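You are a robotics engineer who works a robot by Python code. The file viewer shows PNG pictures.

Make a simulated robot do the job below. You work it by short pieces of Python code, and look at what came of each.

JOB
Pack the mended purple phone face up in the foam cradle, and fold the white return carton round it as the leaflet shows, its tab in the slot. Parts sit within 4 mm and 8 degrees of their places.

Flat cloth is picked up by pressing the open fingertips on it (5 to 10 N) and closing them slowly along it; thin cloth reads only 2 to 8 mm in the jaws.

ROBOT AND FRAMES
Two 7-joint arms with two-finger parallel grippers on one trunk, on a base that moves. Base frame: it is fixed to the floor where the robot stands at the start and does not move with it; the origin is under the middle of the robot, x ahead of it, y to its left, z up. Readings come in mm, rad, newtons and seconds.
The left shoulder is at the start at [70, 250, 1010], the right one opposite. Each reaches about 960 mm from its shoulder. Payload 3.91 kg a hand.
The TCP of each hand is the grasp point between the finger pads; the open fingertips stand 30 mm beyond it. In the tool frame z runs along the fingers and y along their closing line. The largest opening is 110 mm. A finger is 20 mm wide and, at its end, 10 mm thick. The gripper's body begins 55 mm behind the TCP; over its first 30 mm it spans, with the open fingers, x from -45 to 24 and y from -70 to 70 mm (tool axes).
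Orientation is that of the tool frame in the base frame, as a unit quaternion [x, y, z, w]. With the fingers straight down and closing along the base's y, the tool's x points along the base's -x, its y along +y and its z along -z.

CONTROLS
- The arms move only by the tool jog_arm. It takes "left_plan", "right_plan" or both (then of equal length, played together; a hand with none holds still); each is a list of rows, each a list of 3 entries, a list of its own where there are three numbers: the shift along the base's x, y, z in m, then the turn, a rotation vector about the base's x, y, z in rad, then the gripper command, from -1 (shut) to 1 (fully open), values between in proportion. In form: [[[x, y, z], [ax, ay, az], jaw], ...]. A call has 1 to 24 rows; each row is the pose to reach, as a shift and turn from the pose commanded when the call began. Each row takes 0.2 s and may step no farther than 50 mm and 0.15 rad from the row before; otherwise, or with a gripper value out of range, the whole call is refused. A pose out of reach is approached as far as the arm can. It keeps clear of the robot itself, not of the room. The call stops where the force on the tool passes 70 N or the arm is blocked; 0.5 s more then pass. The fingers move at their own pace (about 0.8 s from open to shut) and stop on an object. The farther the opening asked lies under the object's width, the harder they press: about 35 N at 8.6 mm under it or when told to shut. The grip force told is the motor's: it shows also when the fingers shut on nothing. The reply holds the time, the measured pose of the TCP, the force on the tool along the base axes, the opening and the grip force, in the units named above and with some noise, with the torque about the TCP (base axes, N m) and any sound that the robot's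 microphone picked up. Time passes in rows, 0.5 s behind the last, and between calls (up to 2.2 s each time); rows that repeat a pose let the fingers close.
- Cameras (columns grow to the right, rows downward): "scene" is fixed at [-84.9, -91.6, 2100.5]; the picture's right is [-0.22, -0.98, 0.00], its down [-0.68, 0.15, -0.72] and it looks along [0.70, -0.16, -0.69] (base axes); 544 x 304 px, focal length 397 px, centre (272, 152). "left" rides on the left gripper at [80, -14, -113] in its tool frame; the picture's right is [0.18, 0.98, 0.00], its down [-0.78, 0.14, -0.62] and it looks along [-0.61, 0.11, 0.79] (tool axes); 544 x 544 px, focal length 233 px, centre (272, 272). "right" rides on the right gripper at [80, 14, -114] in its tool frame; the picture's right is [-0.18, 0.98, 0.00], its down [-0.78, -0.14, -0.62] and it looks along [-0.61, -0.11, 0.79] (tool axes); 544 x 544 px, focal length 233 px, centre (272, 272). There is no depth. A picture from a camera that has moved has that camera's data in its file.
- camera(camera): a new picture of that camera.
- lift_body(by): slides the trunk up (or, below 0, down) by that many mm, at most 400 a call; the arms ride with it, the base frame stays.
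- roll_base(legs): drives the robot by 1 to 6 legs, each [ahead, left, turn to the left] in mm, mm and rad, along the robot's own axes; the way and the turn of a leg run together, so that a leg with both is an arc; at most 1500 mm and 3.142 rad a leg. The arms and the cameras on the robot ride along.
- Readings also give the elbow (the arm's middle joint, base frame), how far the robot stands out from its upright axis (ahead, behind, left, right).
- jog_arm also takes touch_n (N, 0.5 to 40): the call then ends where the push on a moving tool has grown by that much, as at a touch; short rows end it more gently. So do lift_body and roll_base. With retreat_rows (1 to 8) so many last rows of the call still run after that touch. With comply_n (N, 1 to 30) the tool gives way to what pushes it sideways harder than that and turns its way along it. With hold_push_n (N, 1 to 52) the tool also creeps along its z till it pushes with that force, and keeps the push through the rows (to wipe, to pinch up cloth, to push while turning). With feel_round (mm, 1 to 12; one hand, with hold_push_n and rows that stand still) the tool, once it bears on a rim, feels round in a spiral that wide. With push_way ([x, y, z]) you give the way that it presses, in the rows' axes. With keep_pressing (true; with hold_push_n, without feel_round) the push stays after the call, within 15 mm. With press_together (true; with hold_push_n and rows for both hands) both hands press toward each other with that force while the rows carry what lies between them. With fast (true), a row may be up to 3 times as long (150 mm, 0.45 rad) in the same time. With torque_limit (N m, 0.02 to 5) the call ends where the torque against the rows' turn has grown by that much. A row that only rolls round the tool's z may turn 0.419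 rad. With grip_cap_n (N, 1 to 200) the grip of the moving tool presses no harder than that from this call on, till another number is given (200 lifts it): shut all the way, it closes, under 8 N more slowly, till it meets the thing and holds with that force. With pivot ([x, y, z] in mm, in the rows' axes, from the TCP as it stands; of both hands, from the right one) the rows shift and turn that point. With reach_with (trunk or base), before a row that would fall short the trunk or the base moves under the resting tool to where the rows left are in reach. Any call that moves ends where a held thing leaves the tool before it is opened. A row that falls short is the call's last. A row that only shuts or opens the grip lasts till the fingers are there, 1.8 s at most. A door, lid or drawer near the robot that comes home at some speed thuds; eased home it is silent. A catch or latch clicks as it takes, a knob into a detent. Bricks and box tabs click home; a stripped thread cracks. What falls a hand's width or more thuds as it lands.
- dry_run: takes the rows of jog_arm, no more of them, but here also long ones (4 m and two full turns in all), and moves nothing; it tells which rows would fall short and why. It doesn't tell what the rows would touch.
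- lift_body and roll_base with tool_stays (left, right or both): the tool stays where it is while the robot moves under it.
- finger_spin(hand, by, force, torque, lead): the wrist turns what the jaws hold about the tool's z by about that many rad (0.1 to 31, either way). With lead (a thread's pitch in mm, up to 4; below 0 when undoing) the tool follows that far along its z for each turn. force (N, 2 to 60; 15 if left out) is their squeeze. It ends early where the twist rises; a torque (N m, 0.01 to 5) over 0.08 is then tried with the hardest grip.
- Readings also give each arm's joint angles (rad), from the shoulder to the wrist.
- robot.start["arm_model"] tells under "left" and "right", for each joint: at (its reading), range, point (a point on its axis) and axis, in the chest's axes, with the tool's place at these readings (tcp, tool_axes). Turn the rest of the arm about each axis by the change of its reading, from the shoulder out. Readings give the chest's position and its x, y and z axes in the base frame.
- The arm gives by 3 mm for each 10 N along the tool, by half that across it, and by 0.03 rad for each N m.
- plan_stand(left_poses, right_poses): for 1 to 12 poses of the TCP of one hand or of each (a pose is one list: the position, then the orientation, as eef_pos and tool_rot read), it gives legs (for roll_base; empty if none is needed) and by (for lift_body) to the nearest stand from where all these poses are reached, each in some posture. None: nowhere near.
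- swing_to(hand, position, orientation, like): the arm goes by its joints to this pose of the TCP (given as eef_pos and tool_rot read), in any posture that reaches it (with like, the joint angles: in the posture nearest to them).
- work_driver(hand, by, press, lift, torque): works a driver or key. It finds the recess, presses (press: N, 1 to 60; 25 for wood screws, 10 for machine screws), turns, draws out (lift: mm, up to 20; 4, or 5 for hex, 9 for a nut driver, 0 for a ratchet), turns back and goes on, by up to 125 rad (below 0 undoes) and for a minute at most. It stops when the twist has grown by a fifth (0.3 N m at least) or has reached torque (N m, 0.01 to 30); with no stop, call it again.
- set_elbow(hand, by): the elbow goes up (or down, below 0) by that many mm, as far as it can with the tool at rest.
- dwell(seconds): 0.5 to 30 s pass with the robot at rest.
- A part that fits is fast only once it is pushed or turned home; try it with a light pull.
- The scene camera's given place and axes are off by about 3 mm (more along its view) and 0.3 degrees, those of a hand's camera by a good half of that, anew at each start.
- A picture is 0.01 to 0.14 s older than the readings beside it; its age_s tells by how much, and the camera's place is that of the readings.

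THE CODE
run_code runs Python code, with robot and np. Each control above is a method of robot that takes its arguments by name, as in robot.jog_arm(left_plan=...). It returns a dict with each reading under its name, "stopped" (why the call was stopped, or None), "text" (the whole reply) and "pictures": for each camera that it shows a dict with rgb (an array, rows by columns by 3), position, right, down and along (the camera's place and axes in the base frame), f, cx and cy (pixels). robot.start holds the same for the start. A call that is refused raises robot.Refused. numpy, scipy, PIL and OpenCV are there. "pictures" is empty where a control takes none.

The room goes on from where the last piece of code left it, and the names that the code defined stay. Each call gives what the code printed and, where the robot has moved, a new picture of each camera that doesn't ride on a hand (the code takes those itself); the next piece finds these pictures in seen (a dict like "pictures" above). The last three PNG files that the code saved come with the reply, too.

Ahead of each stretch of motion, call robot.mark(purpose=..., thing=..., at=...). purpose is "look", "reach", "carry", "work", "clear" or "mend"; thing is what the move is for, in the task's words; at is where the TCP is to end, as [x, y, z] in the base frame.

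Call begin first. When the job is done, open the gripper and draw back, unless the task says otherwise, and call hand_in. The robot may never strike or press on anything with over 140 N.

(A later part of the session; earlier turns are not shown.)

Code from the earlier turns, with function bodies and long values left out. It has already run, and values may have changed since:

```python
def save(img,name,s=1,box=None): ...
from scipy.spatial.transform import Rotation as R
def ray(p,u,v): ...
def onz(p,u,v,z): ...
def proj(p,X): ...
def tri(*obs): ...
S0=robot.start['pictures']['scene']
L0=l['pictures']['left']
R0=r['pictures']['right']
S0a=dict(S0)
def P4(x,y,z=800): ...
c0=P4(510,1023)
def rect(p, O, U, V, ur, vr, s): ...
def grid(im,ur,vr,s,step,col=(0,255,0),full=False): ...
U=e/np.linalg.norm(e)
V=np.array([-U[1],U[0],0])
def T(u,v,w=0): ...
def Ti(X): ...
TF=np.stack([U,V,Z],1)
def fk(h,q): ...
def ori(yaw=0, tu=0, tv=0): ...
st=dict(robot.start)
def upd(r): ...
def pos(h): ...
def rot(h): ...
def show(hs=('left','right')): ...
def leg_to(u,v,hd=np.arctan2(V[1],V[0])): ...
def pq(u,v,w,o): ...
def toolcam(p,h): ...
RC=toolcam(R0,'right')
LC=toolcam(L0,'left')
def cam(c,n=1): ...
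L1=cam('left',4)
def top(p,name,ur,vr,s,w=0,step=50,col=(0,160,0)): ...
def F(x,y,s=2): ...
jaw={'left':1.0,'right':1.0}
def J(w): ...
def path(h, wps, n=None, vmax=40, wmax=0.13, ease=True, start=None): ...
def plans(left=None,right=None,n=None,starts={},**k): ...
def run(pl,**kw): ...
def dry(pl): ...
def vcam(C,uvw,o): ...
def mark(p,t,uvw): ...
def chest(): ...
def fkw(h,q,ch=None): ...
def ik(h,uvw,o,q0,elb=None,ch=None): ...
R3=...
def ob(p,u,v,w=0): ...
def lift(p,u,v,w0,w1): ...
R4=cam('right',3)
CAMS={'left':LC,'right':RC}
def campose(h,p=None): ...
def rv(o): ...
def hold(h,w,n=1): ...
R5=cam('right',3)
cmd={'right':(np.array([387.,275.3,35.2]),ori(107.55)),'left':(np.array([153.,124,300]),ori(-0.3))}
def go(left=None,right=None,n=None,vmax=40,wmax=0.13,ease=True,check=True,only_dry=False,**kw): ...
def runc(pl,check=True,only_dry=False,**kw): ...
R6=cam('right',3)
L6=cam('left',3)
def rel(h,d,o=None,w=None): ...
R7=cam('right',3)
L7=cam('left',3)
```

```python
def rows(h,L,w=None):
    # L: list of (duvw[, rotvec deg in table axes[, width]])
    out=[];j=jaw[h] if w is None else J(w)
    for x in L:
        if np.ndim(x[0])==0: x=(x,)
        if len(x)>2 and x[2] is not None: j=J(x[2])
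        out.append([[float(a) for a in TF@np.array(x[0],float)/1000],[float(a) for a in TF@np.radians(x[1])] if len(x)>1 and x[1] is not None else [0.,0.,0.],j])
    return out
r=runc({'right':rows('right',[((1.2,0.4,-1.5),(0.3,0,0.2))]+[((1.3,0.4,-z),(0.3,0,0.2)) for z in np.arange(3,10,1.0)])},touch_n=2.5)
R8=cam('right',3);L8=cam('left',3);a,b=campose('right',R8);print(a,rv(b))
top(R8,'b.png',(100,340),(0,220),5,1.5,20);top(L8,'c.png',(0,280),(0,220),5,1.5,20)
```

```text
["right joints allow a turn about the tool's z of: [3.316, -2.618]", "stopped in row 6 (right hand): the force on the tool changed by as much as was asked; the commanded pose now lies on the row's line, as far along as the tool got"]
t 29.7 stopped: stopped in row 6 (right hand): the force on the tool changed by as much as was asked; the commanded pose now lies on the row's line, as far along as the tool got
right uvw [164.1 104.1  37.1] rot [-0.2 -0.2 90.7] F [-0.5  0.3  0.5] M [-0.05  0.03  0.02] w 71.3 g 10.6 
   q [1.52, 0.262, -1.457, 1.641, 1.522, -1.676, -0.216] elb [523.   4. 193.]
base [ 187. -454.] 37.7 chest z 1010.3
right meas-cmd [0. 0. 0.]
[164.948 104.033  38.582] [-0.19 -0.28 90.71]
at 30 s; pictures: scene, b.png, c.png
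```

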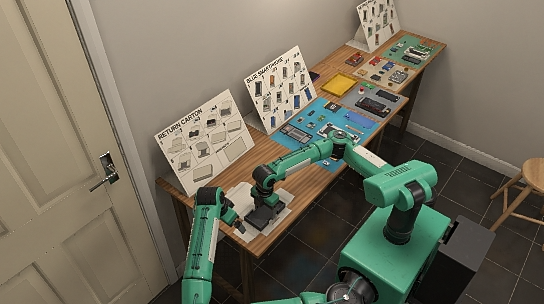

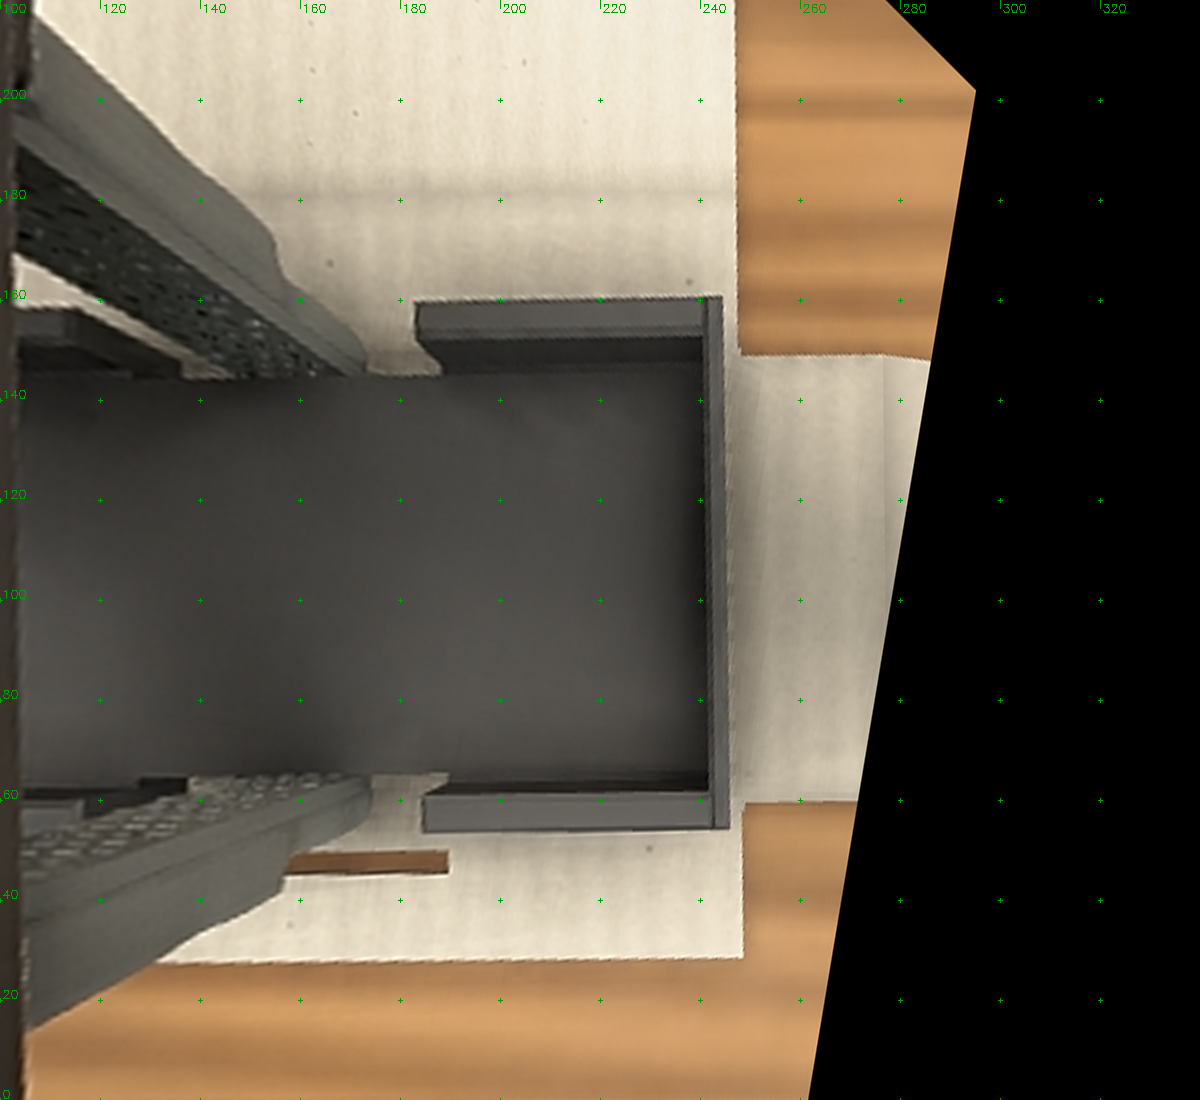

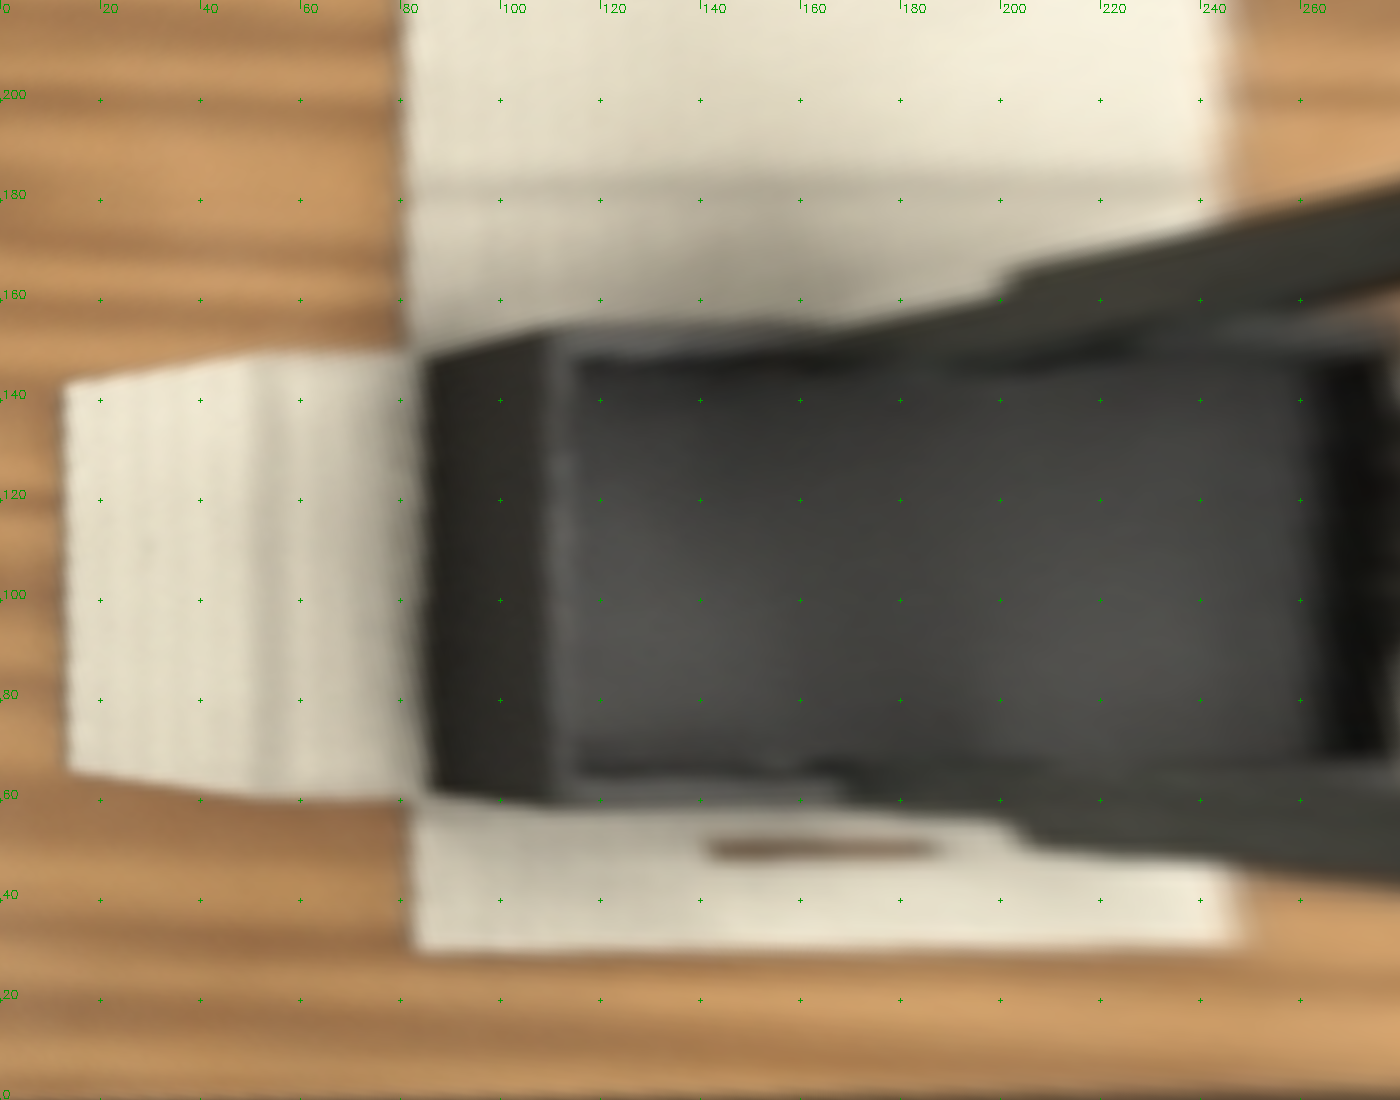

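```python
mark('clear','foam cradle',(430,150,190))
runc({'right':rows('right',[((0,0,0),None,92)])})
go(right=[rel('right',(0,0,50)),((250,115,160),ori(90),None),((430,150,190),ori(90),None)])
L9=cam('left',3);S9=cam('scene',3)
top(L9,'c.png',(0,340),(0,320),4,1.5,20)
mark('reach','purple phone',(1080,538,33))
def drive(u,v):
    b0=np.array(st['robot x, y, heading'])
    r=upd(robot.roll_base(legs=[leg_to(u,v)]));show()
    for h in cmd: cmd[h]=(Ti(pos(h)),rot(h))
drive(835,-265)
R10=cam('right',4);L10=cam('left',3)
save(R10['rgb'][::-1,::-1],'a.png',2);save(L10['rgb'][::-1,::-1],'b.png',2)
```

```text
["right joints allow a turn about the tool's z of: [3.316, -2.618]"]
t 30.3 stopped: None
right uvw [163.8 104.2  37.1] rot [-0.2 -0.2 90.7] F [-0.4 -0.1  0.3] M [-0.04 -0.03  0.  ] w 92.1 g 0.0 
   q [1.52, 0.262, -1.459, 1.639, 1.524, -1.677, -0.216] elb [523.   4. 193.]
base [ 187. -454.] 37.7 chest z 1010.3
right meas-cmd [-0.2  0.2  0. ]
["right joints allow a turn about the tool's z of: [3.665, -2.269]"]
t 33.1 stopped: None
right uvw [431.1 148.4 189.4] rot [ 0.4 -0.1 89.8] F [-0.2 -0.4  1. ] M [0.01 0.01 0.02] w 92.1 g 0.0 
   q [1.838, 0.764, -1.501, 1.637, 1.78, -1.801, -0.672] elb [700. -94. 291.]
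base [ 187. -454.] 37.7 chest z 1010.0
right meas-cmd [ 1.1 -1.6 -0.6]
t 37.1 stopped: None
left uvw [607.7 288.  170.9] rot [ 15.8 -15.5 -89. ] F [ 0.3 -0.3 -0.8] M [-0.01 -0.01  0.02] w 110.2 g 0.1 
   q [1.67, 0.923, -1.325, 1.838, 1.915, -1.576, -0.593] elb [269.  61. 241.]
right uvw [1069.   337.9  189.5] rot [ 0.2 -0.2 89.8] F [ 0.2 -0.7  0. ] M [ 0.02 -0.    0.05] w 92.1 g 0.0 
   q [1.838, 0.764, -1.501, 1.635, 1.778, -1.801, -0.674] elb [1337.   92.  293.]
base [ 823. -268.] 37.4 chest z 1010.1
at 37 s; pictures: scene, c.png, a.png, b.png
```

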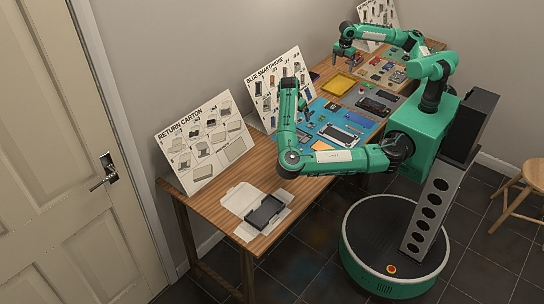

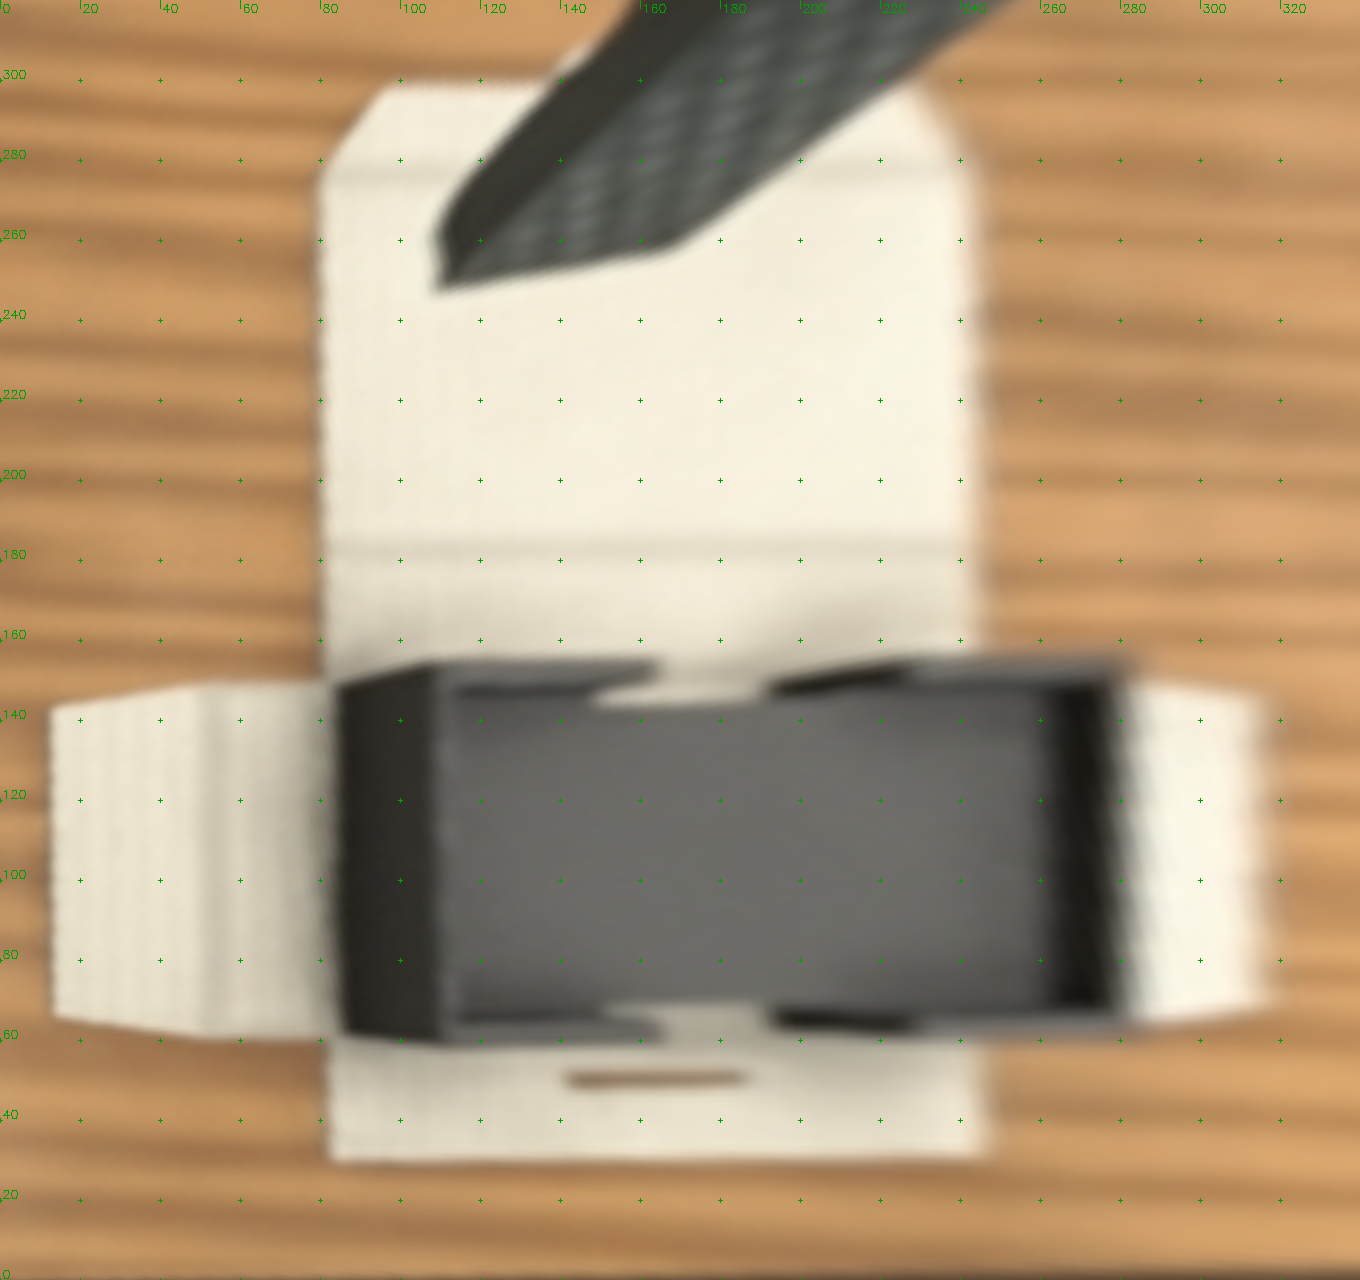

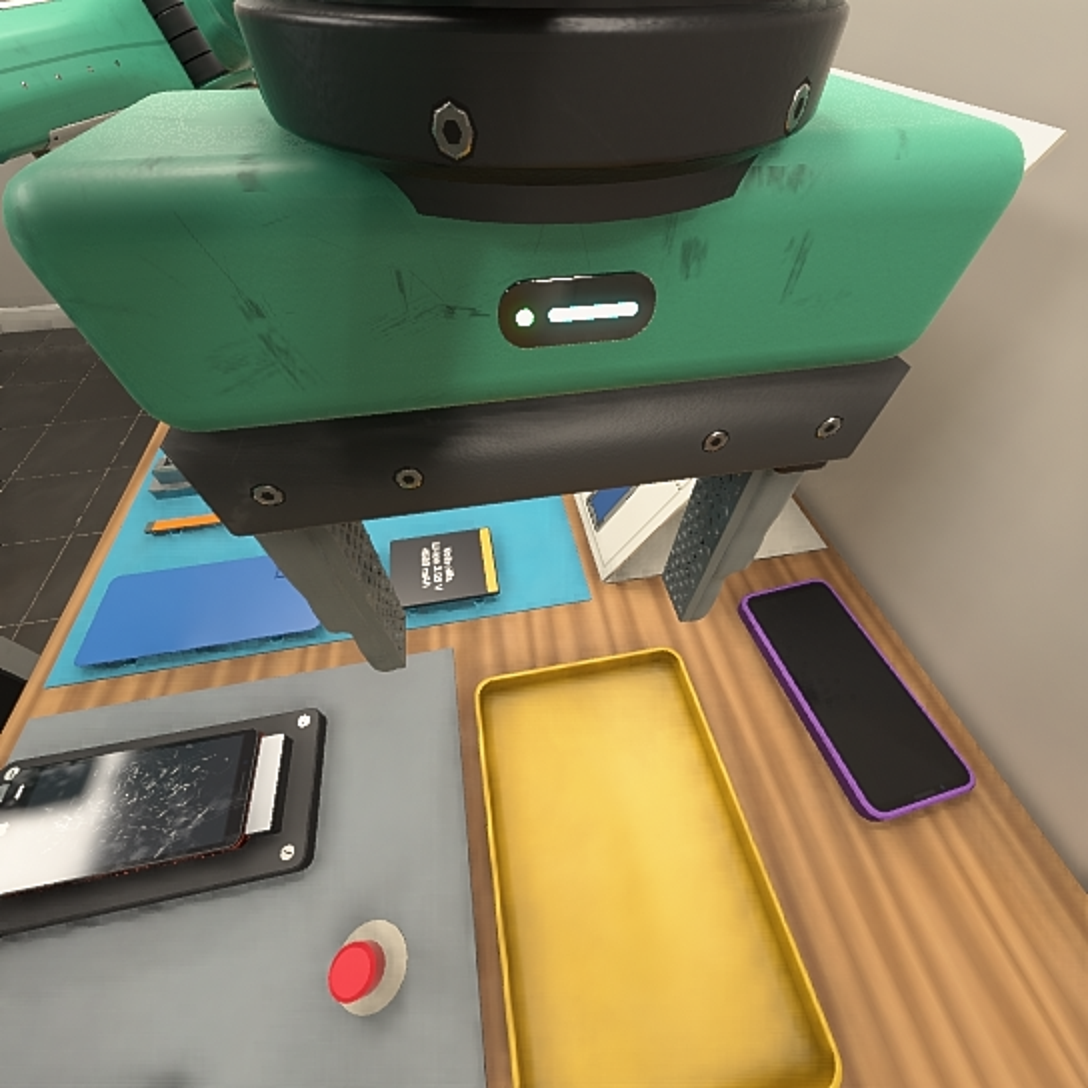

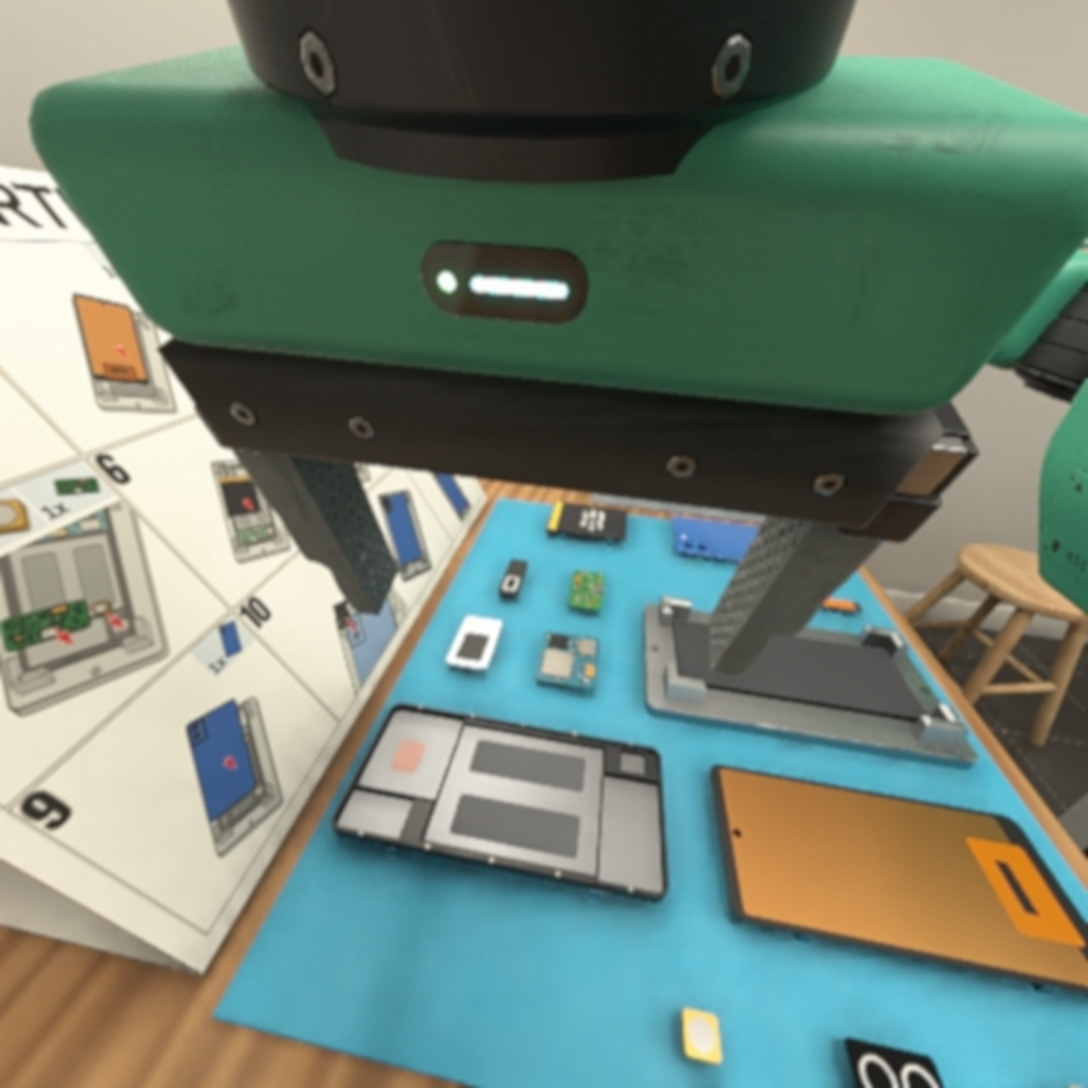

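```python
top(R10,'a.png',(930,1230),(420,650),5,10,20)
top(R10,'b.png',(930,1330),(420,650),3.5,0,20)
# floor at the wall
save(grid(rect(L6,c0*[1,1,0],U,V,(-300,500),(300,800),1.6),(-300,500),(300,800),1.6,50),'c.png')
```

```text
at 37 s; pictures: a.png, b.png, c.png
```

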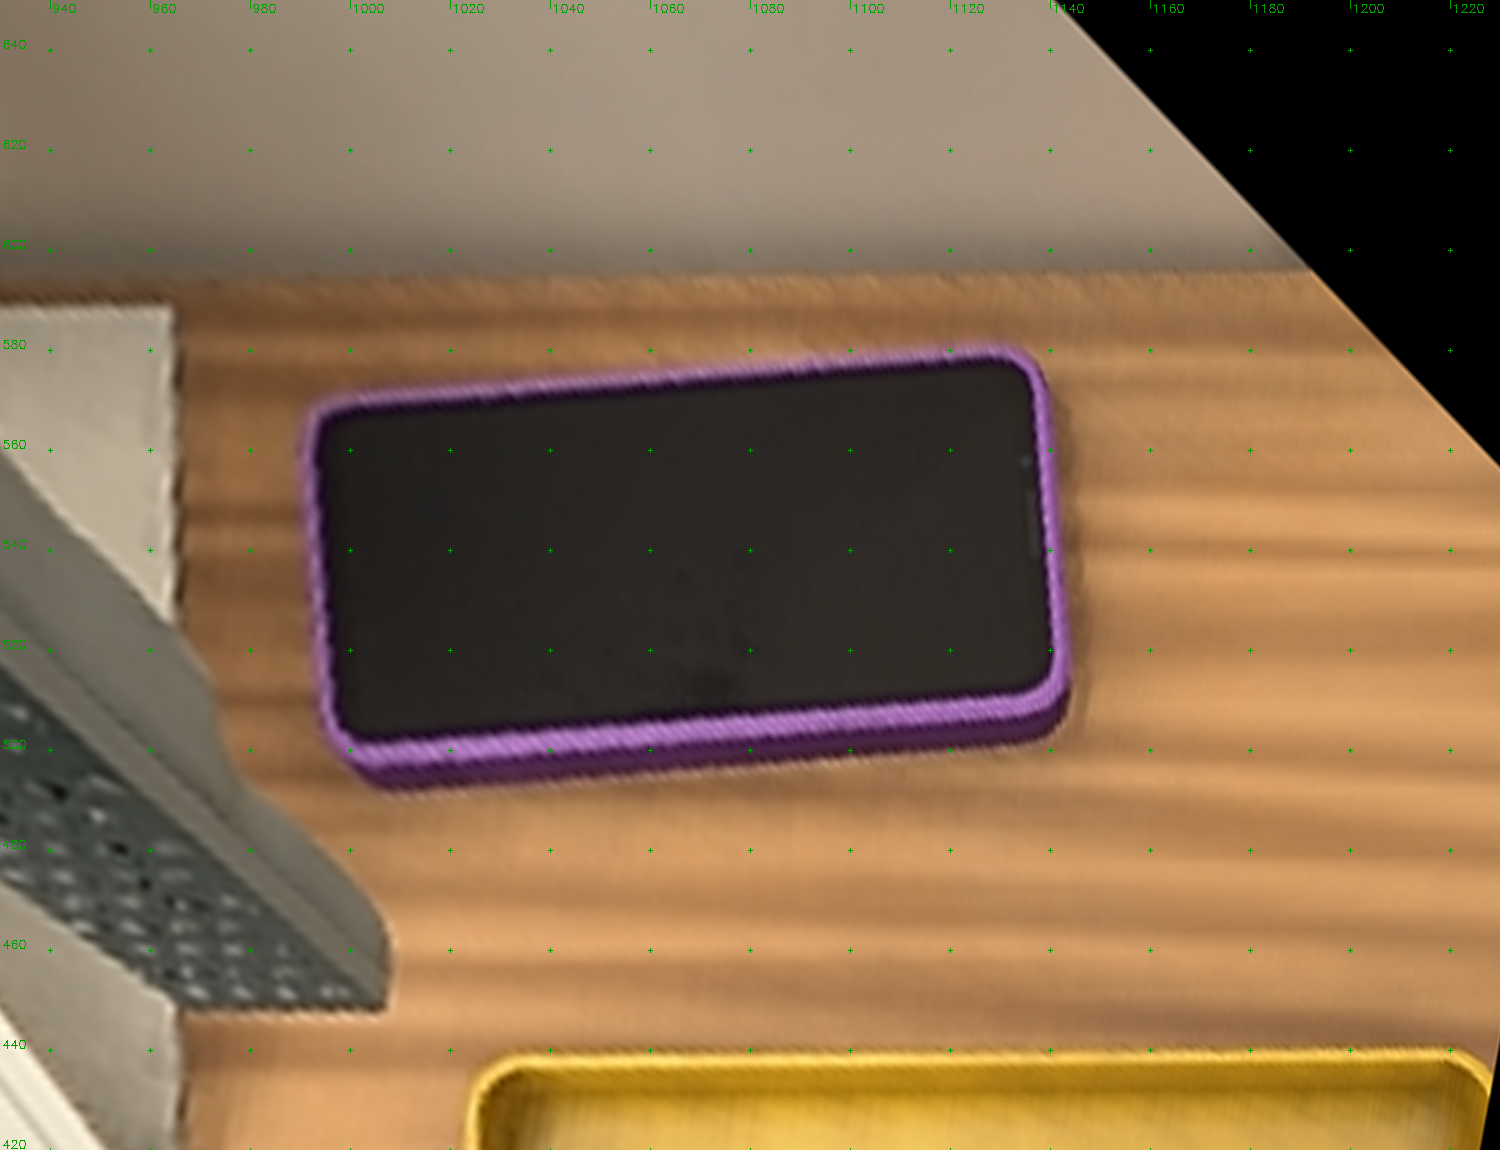

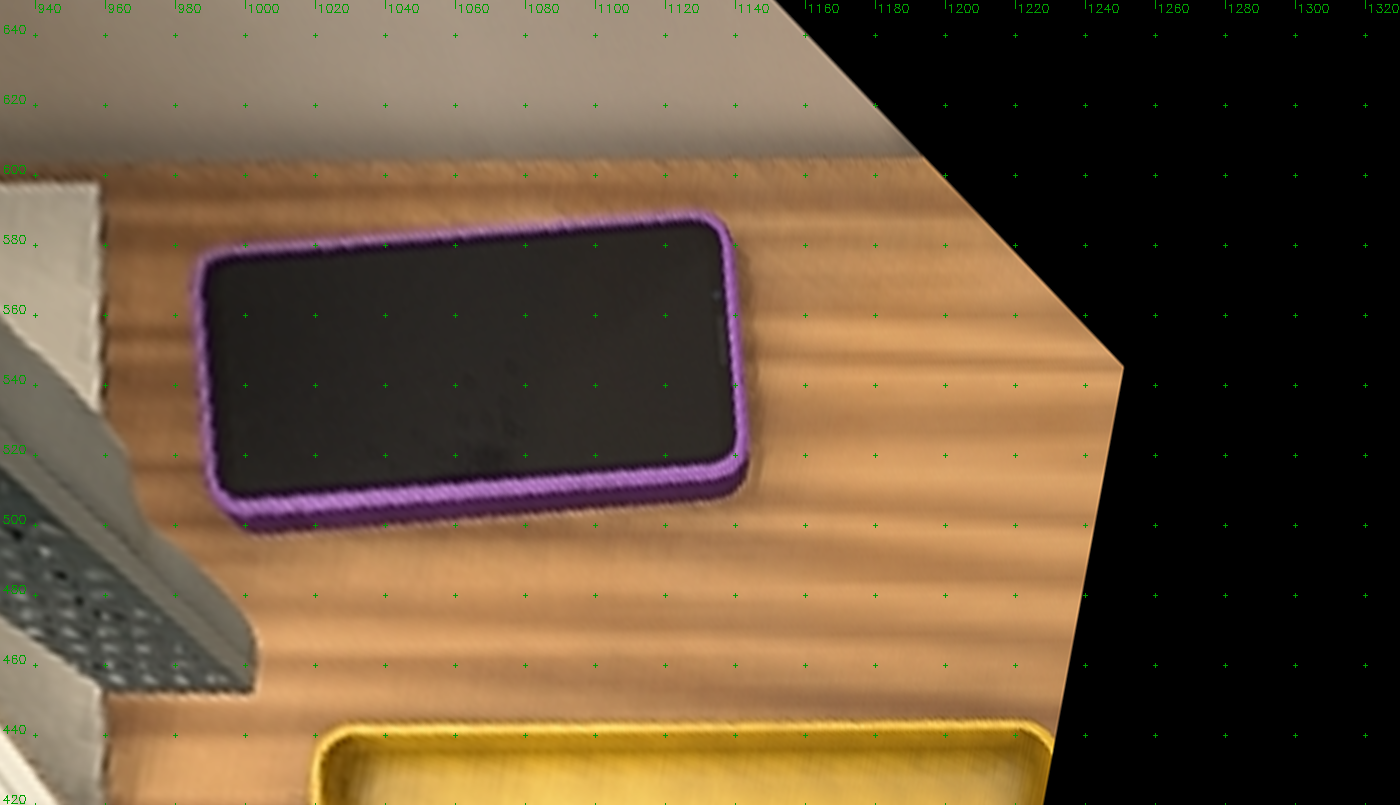

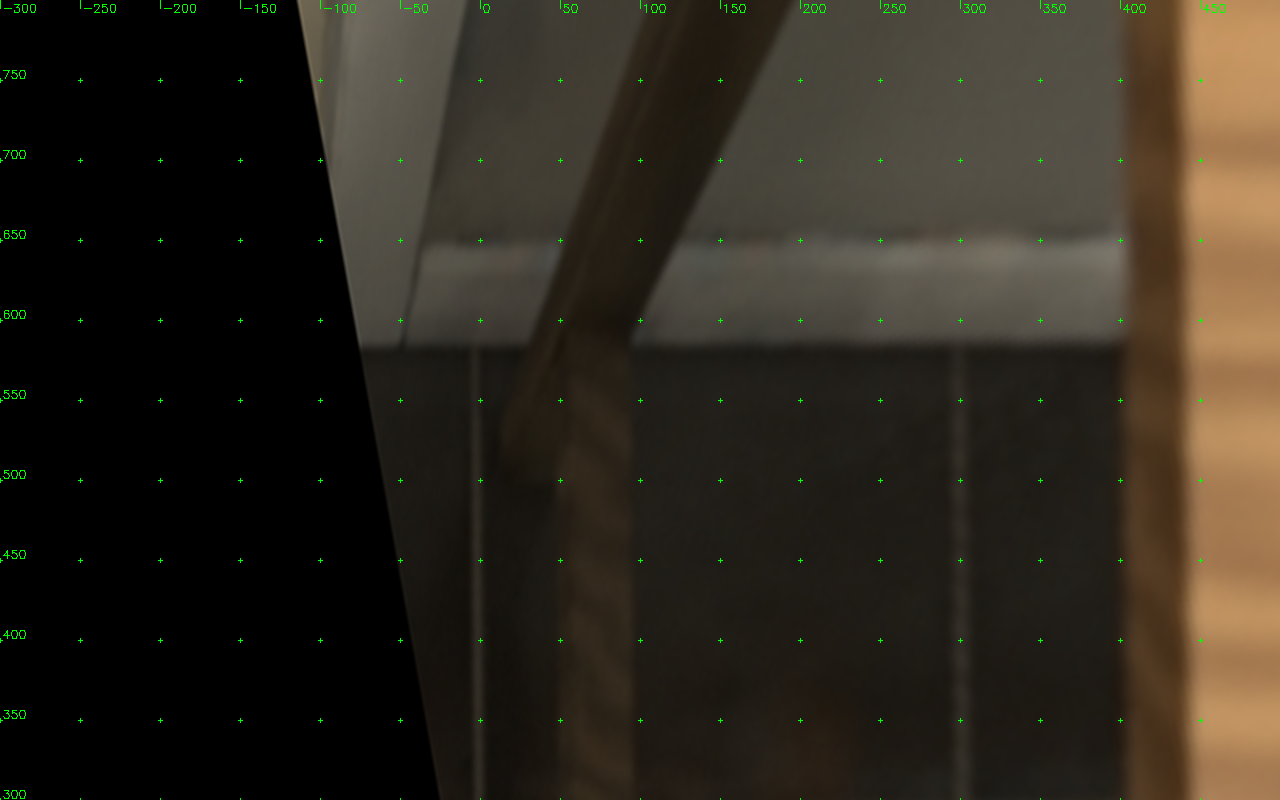

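```python
save(S0a['rgb'],'a.png',8,(120,150,260,300))
save(R0['rgb'][::-1,::-1],'b.png',1)
S10=cam('scene',6)
save(S10['rgb'],'c.png',10,(310,10,430,100))
# skirting top from two views
print(Ti(L6['position']),Ti(L1['position']),Ti(L0['position']),Ti(S0['position']))
save(np.hstack([grid(rect(p,c0*[1,1,0],U,V,(-100,600),(400,800),1),(-100,600),(400,800),1,50) for p in (S0a,L0)]),'b.png',1.2)
```

```text
[-144.844   88.5    248.3  ] [167.343  45.04  413.6  ] [-312.518  -20.572  413.3  ] [-580.521 -549.102 1300.5  ]
at 37 s; pictures: a.png, c.png, b.png
```

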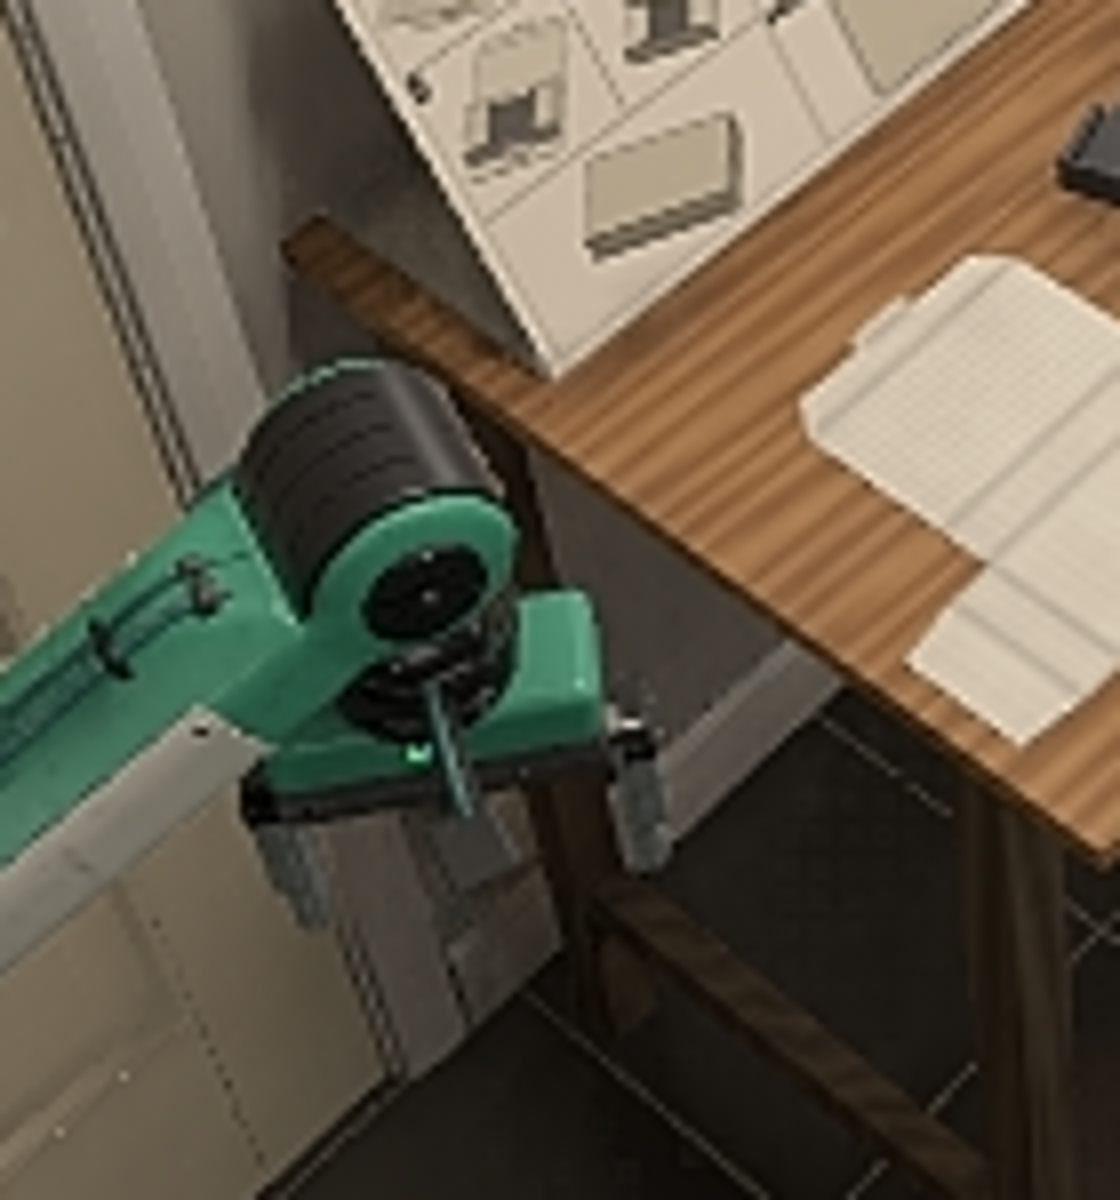

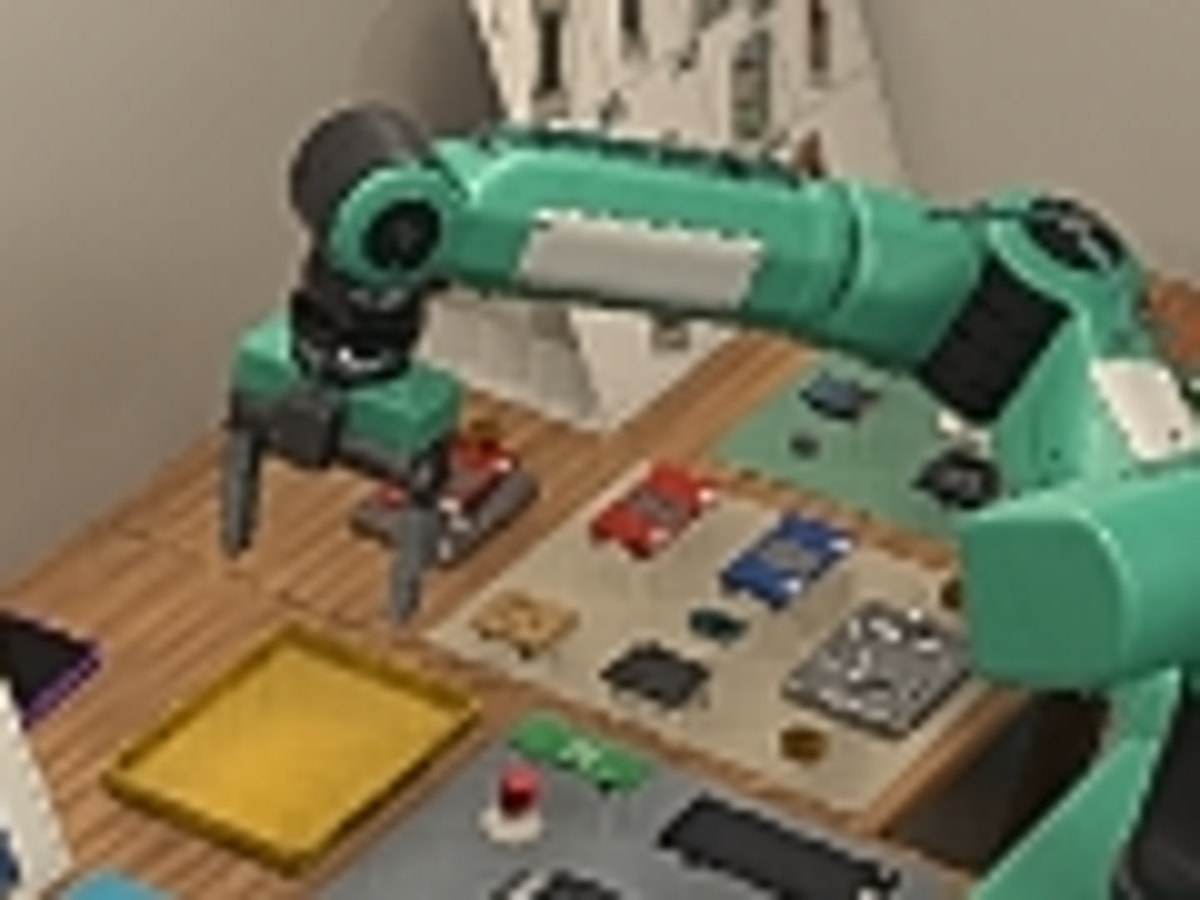

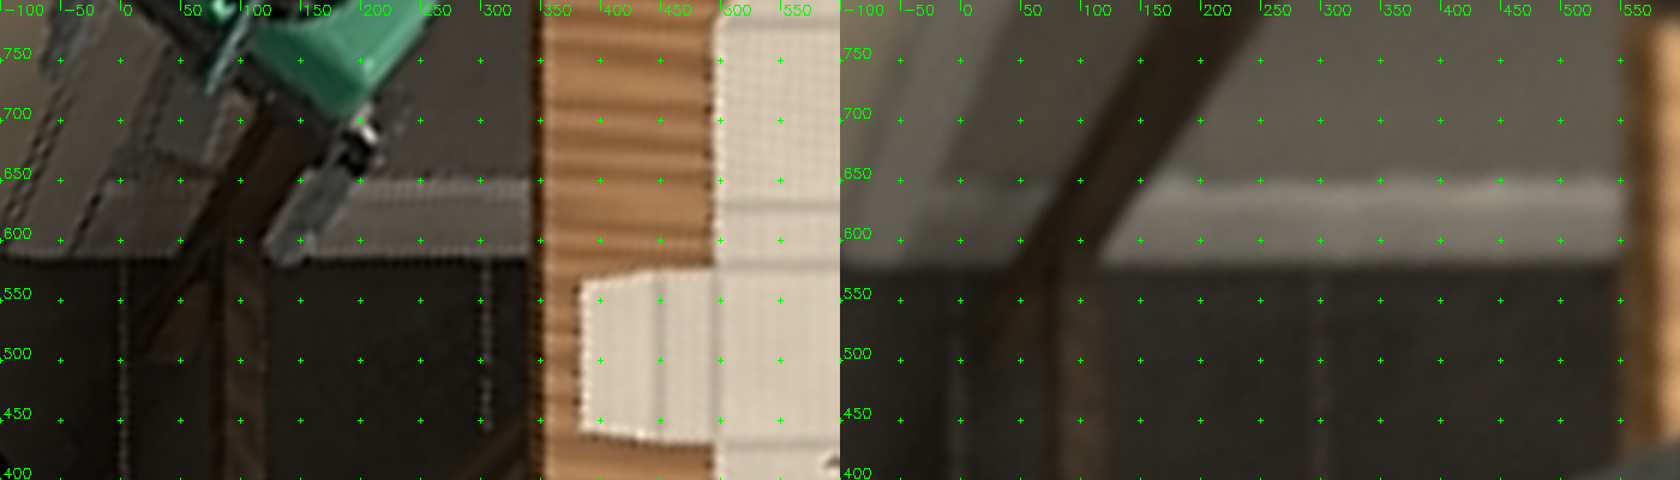

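```python
go(right=[((1068,470,150),ori(93,2),84),((1067,525,85),ori(93.9,2.2),84)],vmax=30)
R11=cam('right',4);a,b=campose('right',R11);print(a,rv(b))
save(R11['rgb'][::-1,::-1],'a.png',2);top(R11,'b.png',(930,1200),(440,650),5,10,20)
```

```text
["right joints allow a turn about the tool's z of: [4.189, -1.745]"]
t 39.5 stopped: None
right uvw [1064.8  523.7   86. ] rot [ 1.9 -1.6 94. ] F [ 0.5 -0.3 -0.2] M [0.03 0.   0.03] w 83.2 g 0.1 
   q [1.674, 0.415, -1.581, 0.894, 1.607, -1.611, -1.166] elb [1218.  176.  248.]
base [ 823. -268.] 37.4 chest z 1010.0
right meas-cmd [-2.2 -1.3  1. ]
[1065.022  522.982   86.914] [ 1.93 -1.75 93.79]
at 40 s; pictures: scene, a.png, b.png
```

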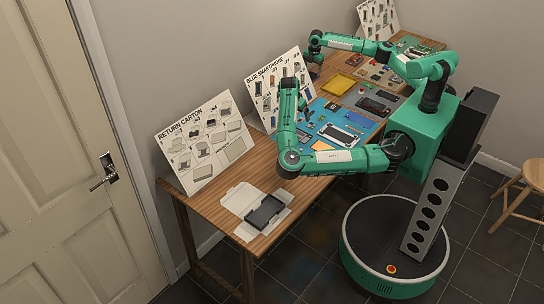

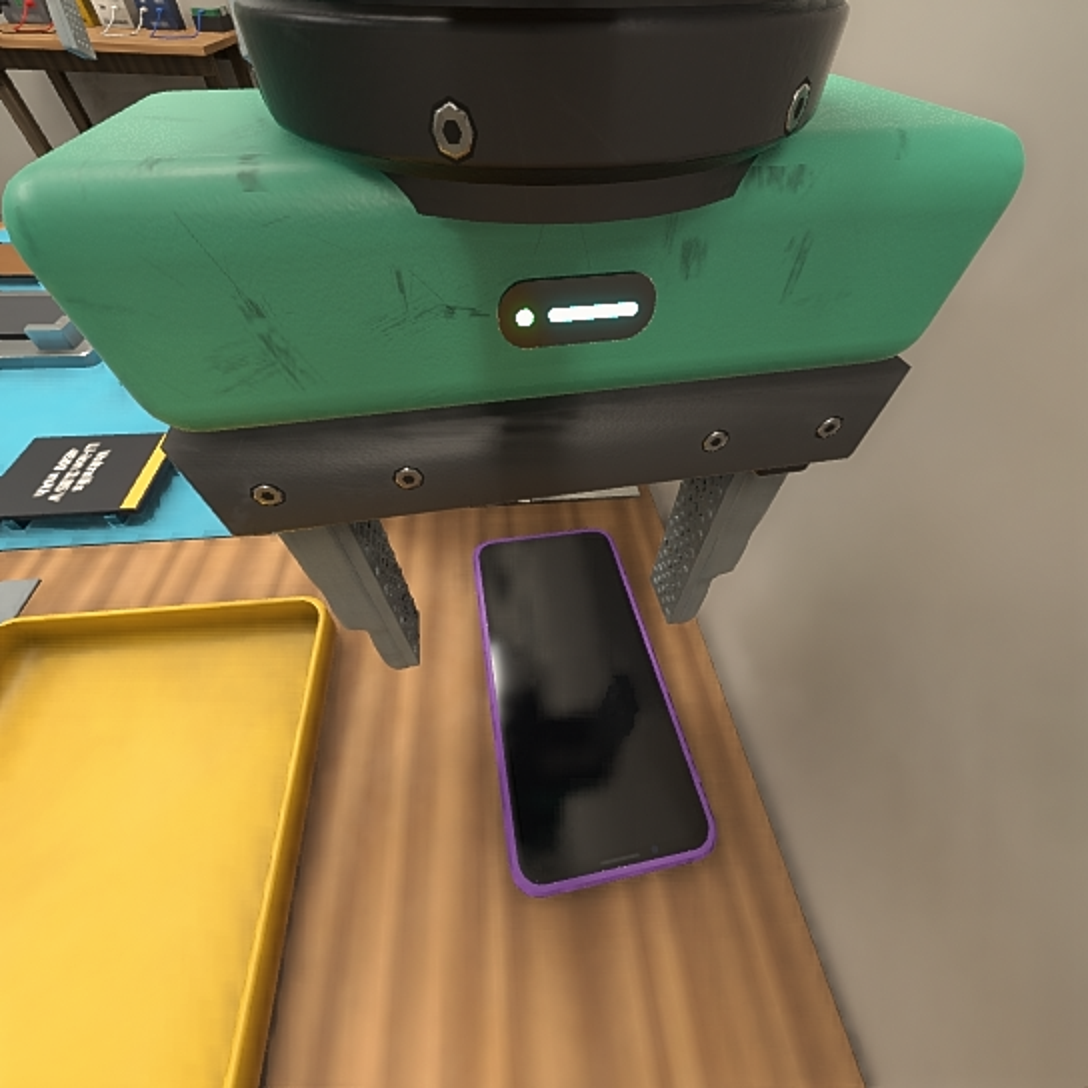

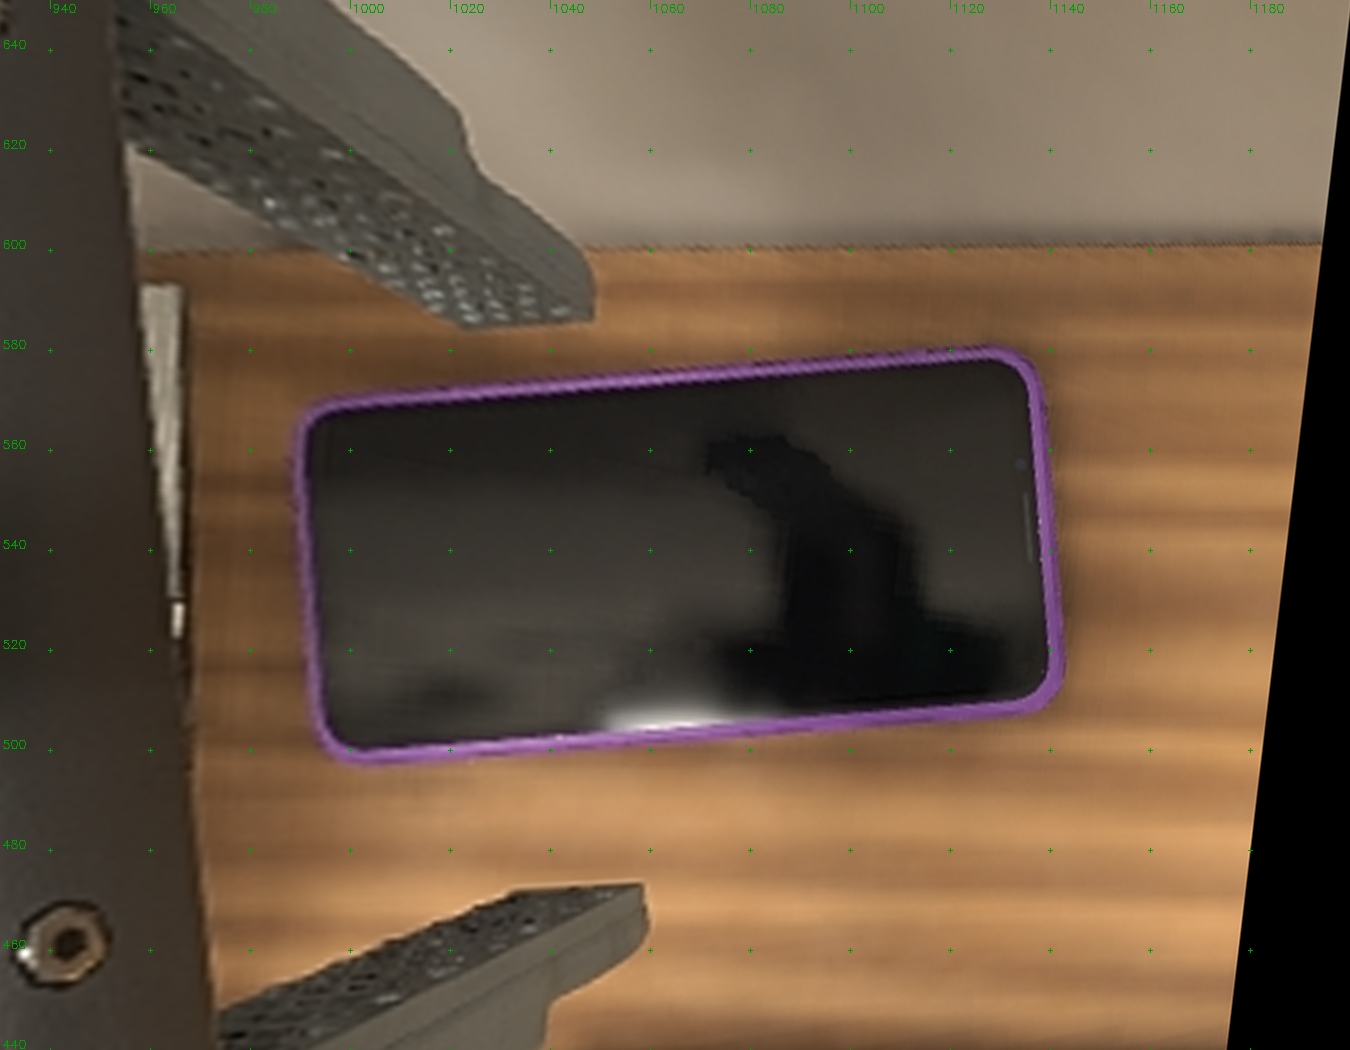

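```python
go(right=[((1066,536.8,49),ori(94.3,1.4),84)],n=5)
R12=cam('right',2);a,b=campose('right',R12);print(a,rv(b))
d=np.array([1065.7,537.2,0])-(a+Ti(pos('right')))/2;print(d)
if abs(d[1])<2.5:
    r=runc({'right':rows('right',[(0,0,-z) for z in [4,8,12,14,15.5,17,18,19,20,21]]+[(0,0,-20)])},touch_n=3,retreat_rows=1)
R13=cam('right',3);a,b=campose('right',R13);print(a,rv(b))
save(R13['rgb'][::-1,::-1],'a.png',2)
```

```text
["right joints allow a turn about the tool's z of: [4.189, -1.745]"]
t 41.0 stopped: None
right uvw [1065.   536.3   49.1] rot [ 1.3 -0.9 94.5] F [-0.1 -0.3 -0.3] M [-0.01 -0.01  0.03] w 83.2 g 0.1 
   q [1.62, 0.37, -1.58, 0.805, 1.59, -1.581, -1.222] elb [1200.  180.  229.]
base [ 823. -268.] 37.4 chest z 1010.0
right meas-cmd [-1.  -0.5  0.1]
[1063.82   535.438   50.453] [ 1.27 -0.84 94.45]
[  1.308   1.347 -49.777]
["right joints allow a turn about the tool's z of: [4.189, -1.745]", 'a touch in row 10; it went on from row 11']
t 44.4 stopped: None
right uvw [1065.2  537.2   33. ] rot [ 1.2 -0.9 94.5] F [0.  0.  0.1] M [ 0.01  0.   -0.01] w 83.2 g 0.0 
   q [1.595, 0.37, -1.573, 0.801, 1.574, -1.562, -1.223] elb [1198.  183.  220.]
base [ 823. -268.] 37.4 chest z 1010.0
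right meas-cmd [-0.8  0.4  4. ]
[1064.3    535.3     34.784] [ 1.09 -0.97 94.38]
at 44 s; pictures: scene, a.png
```

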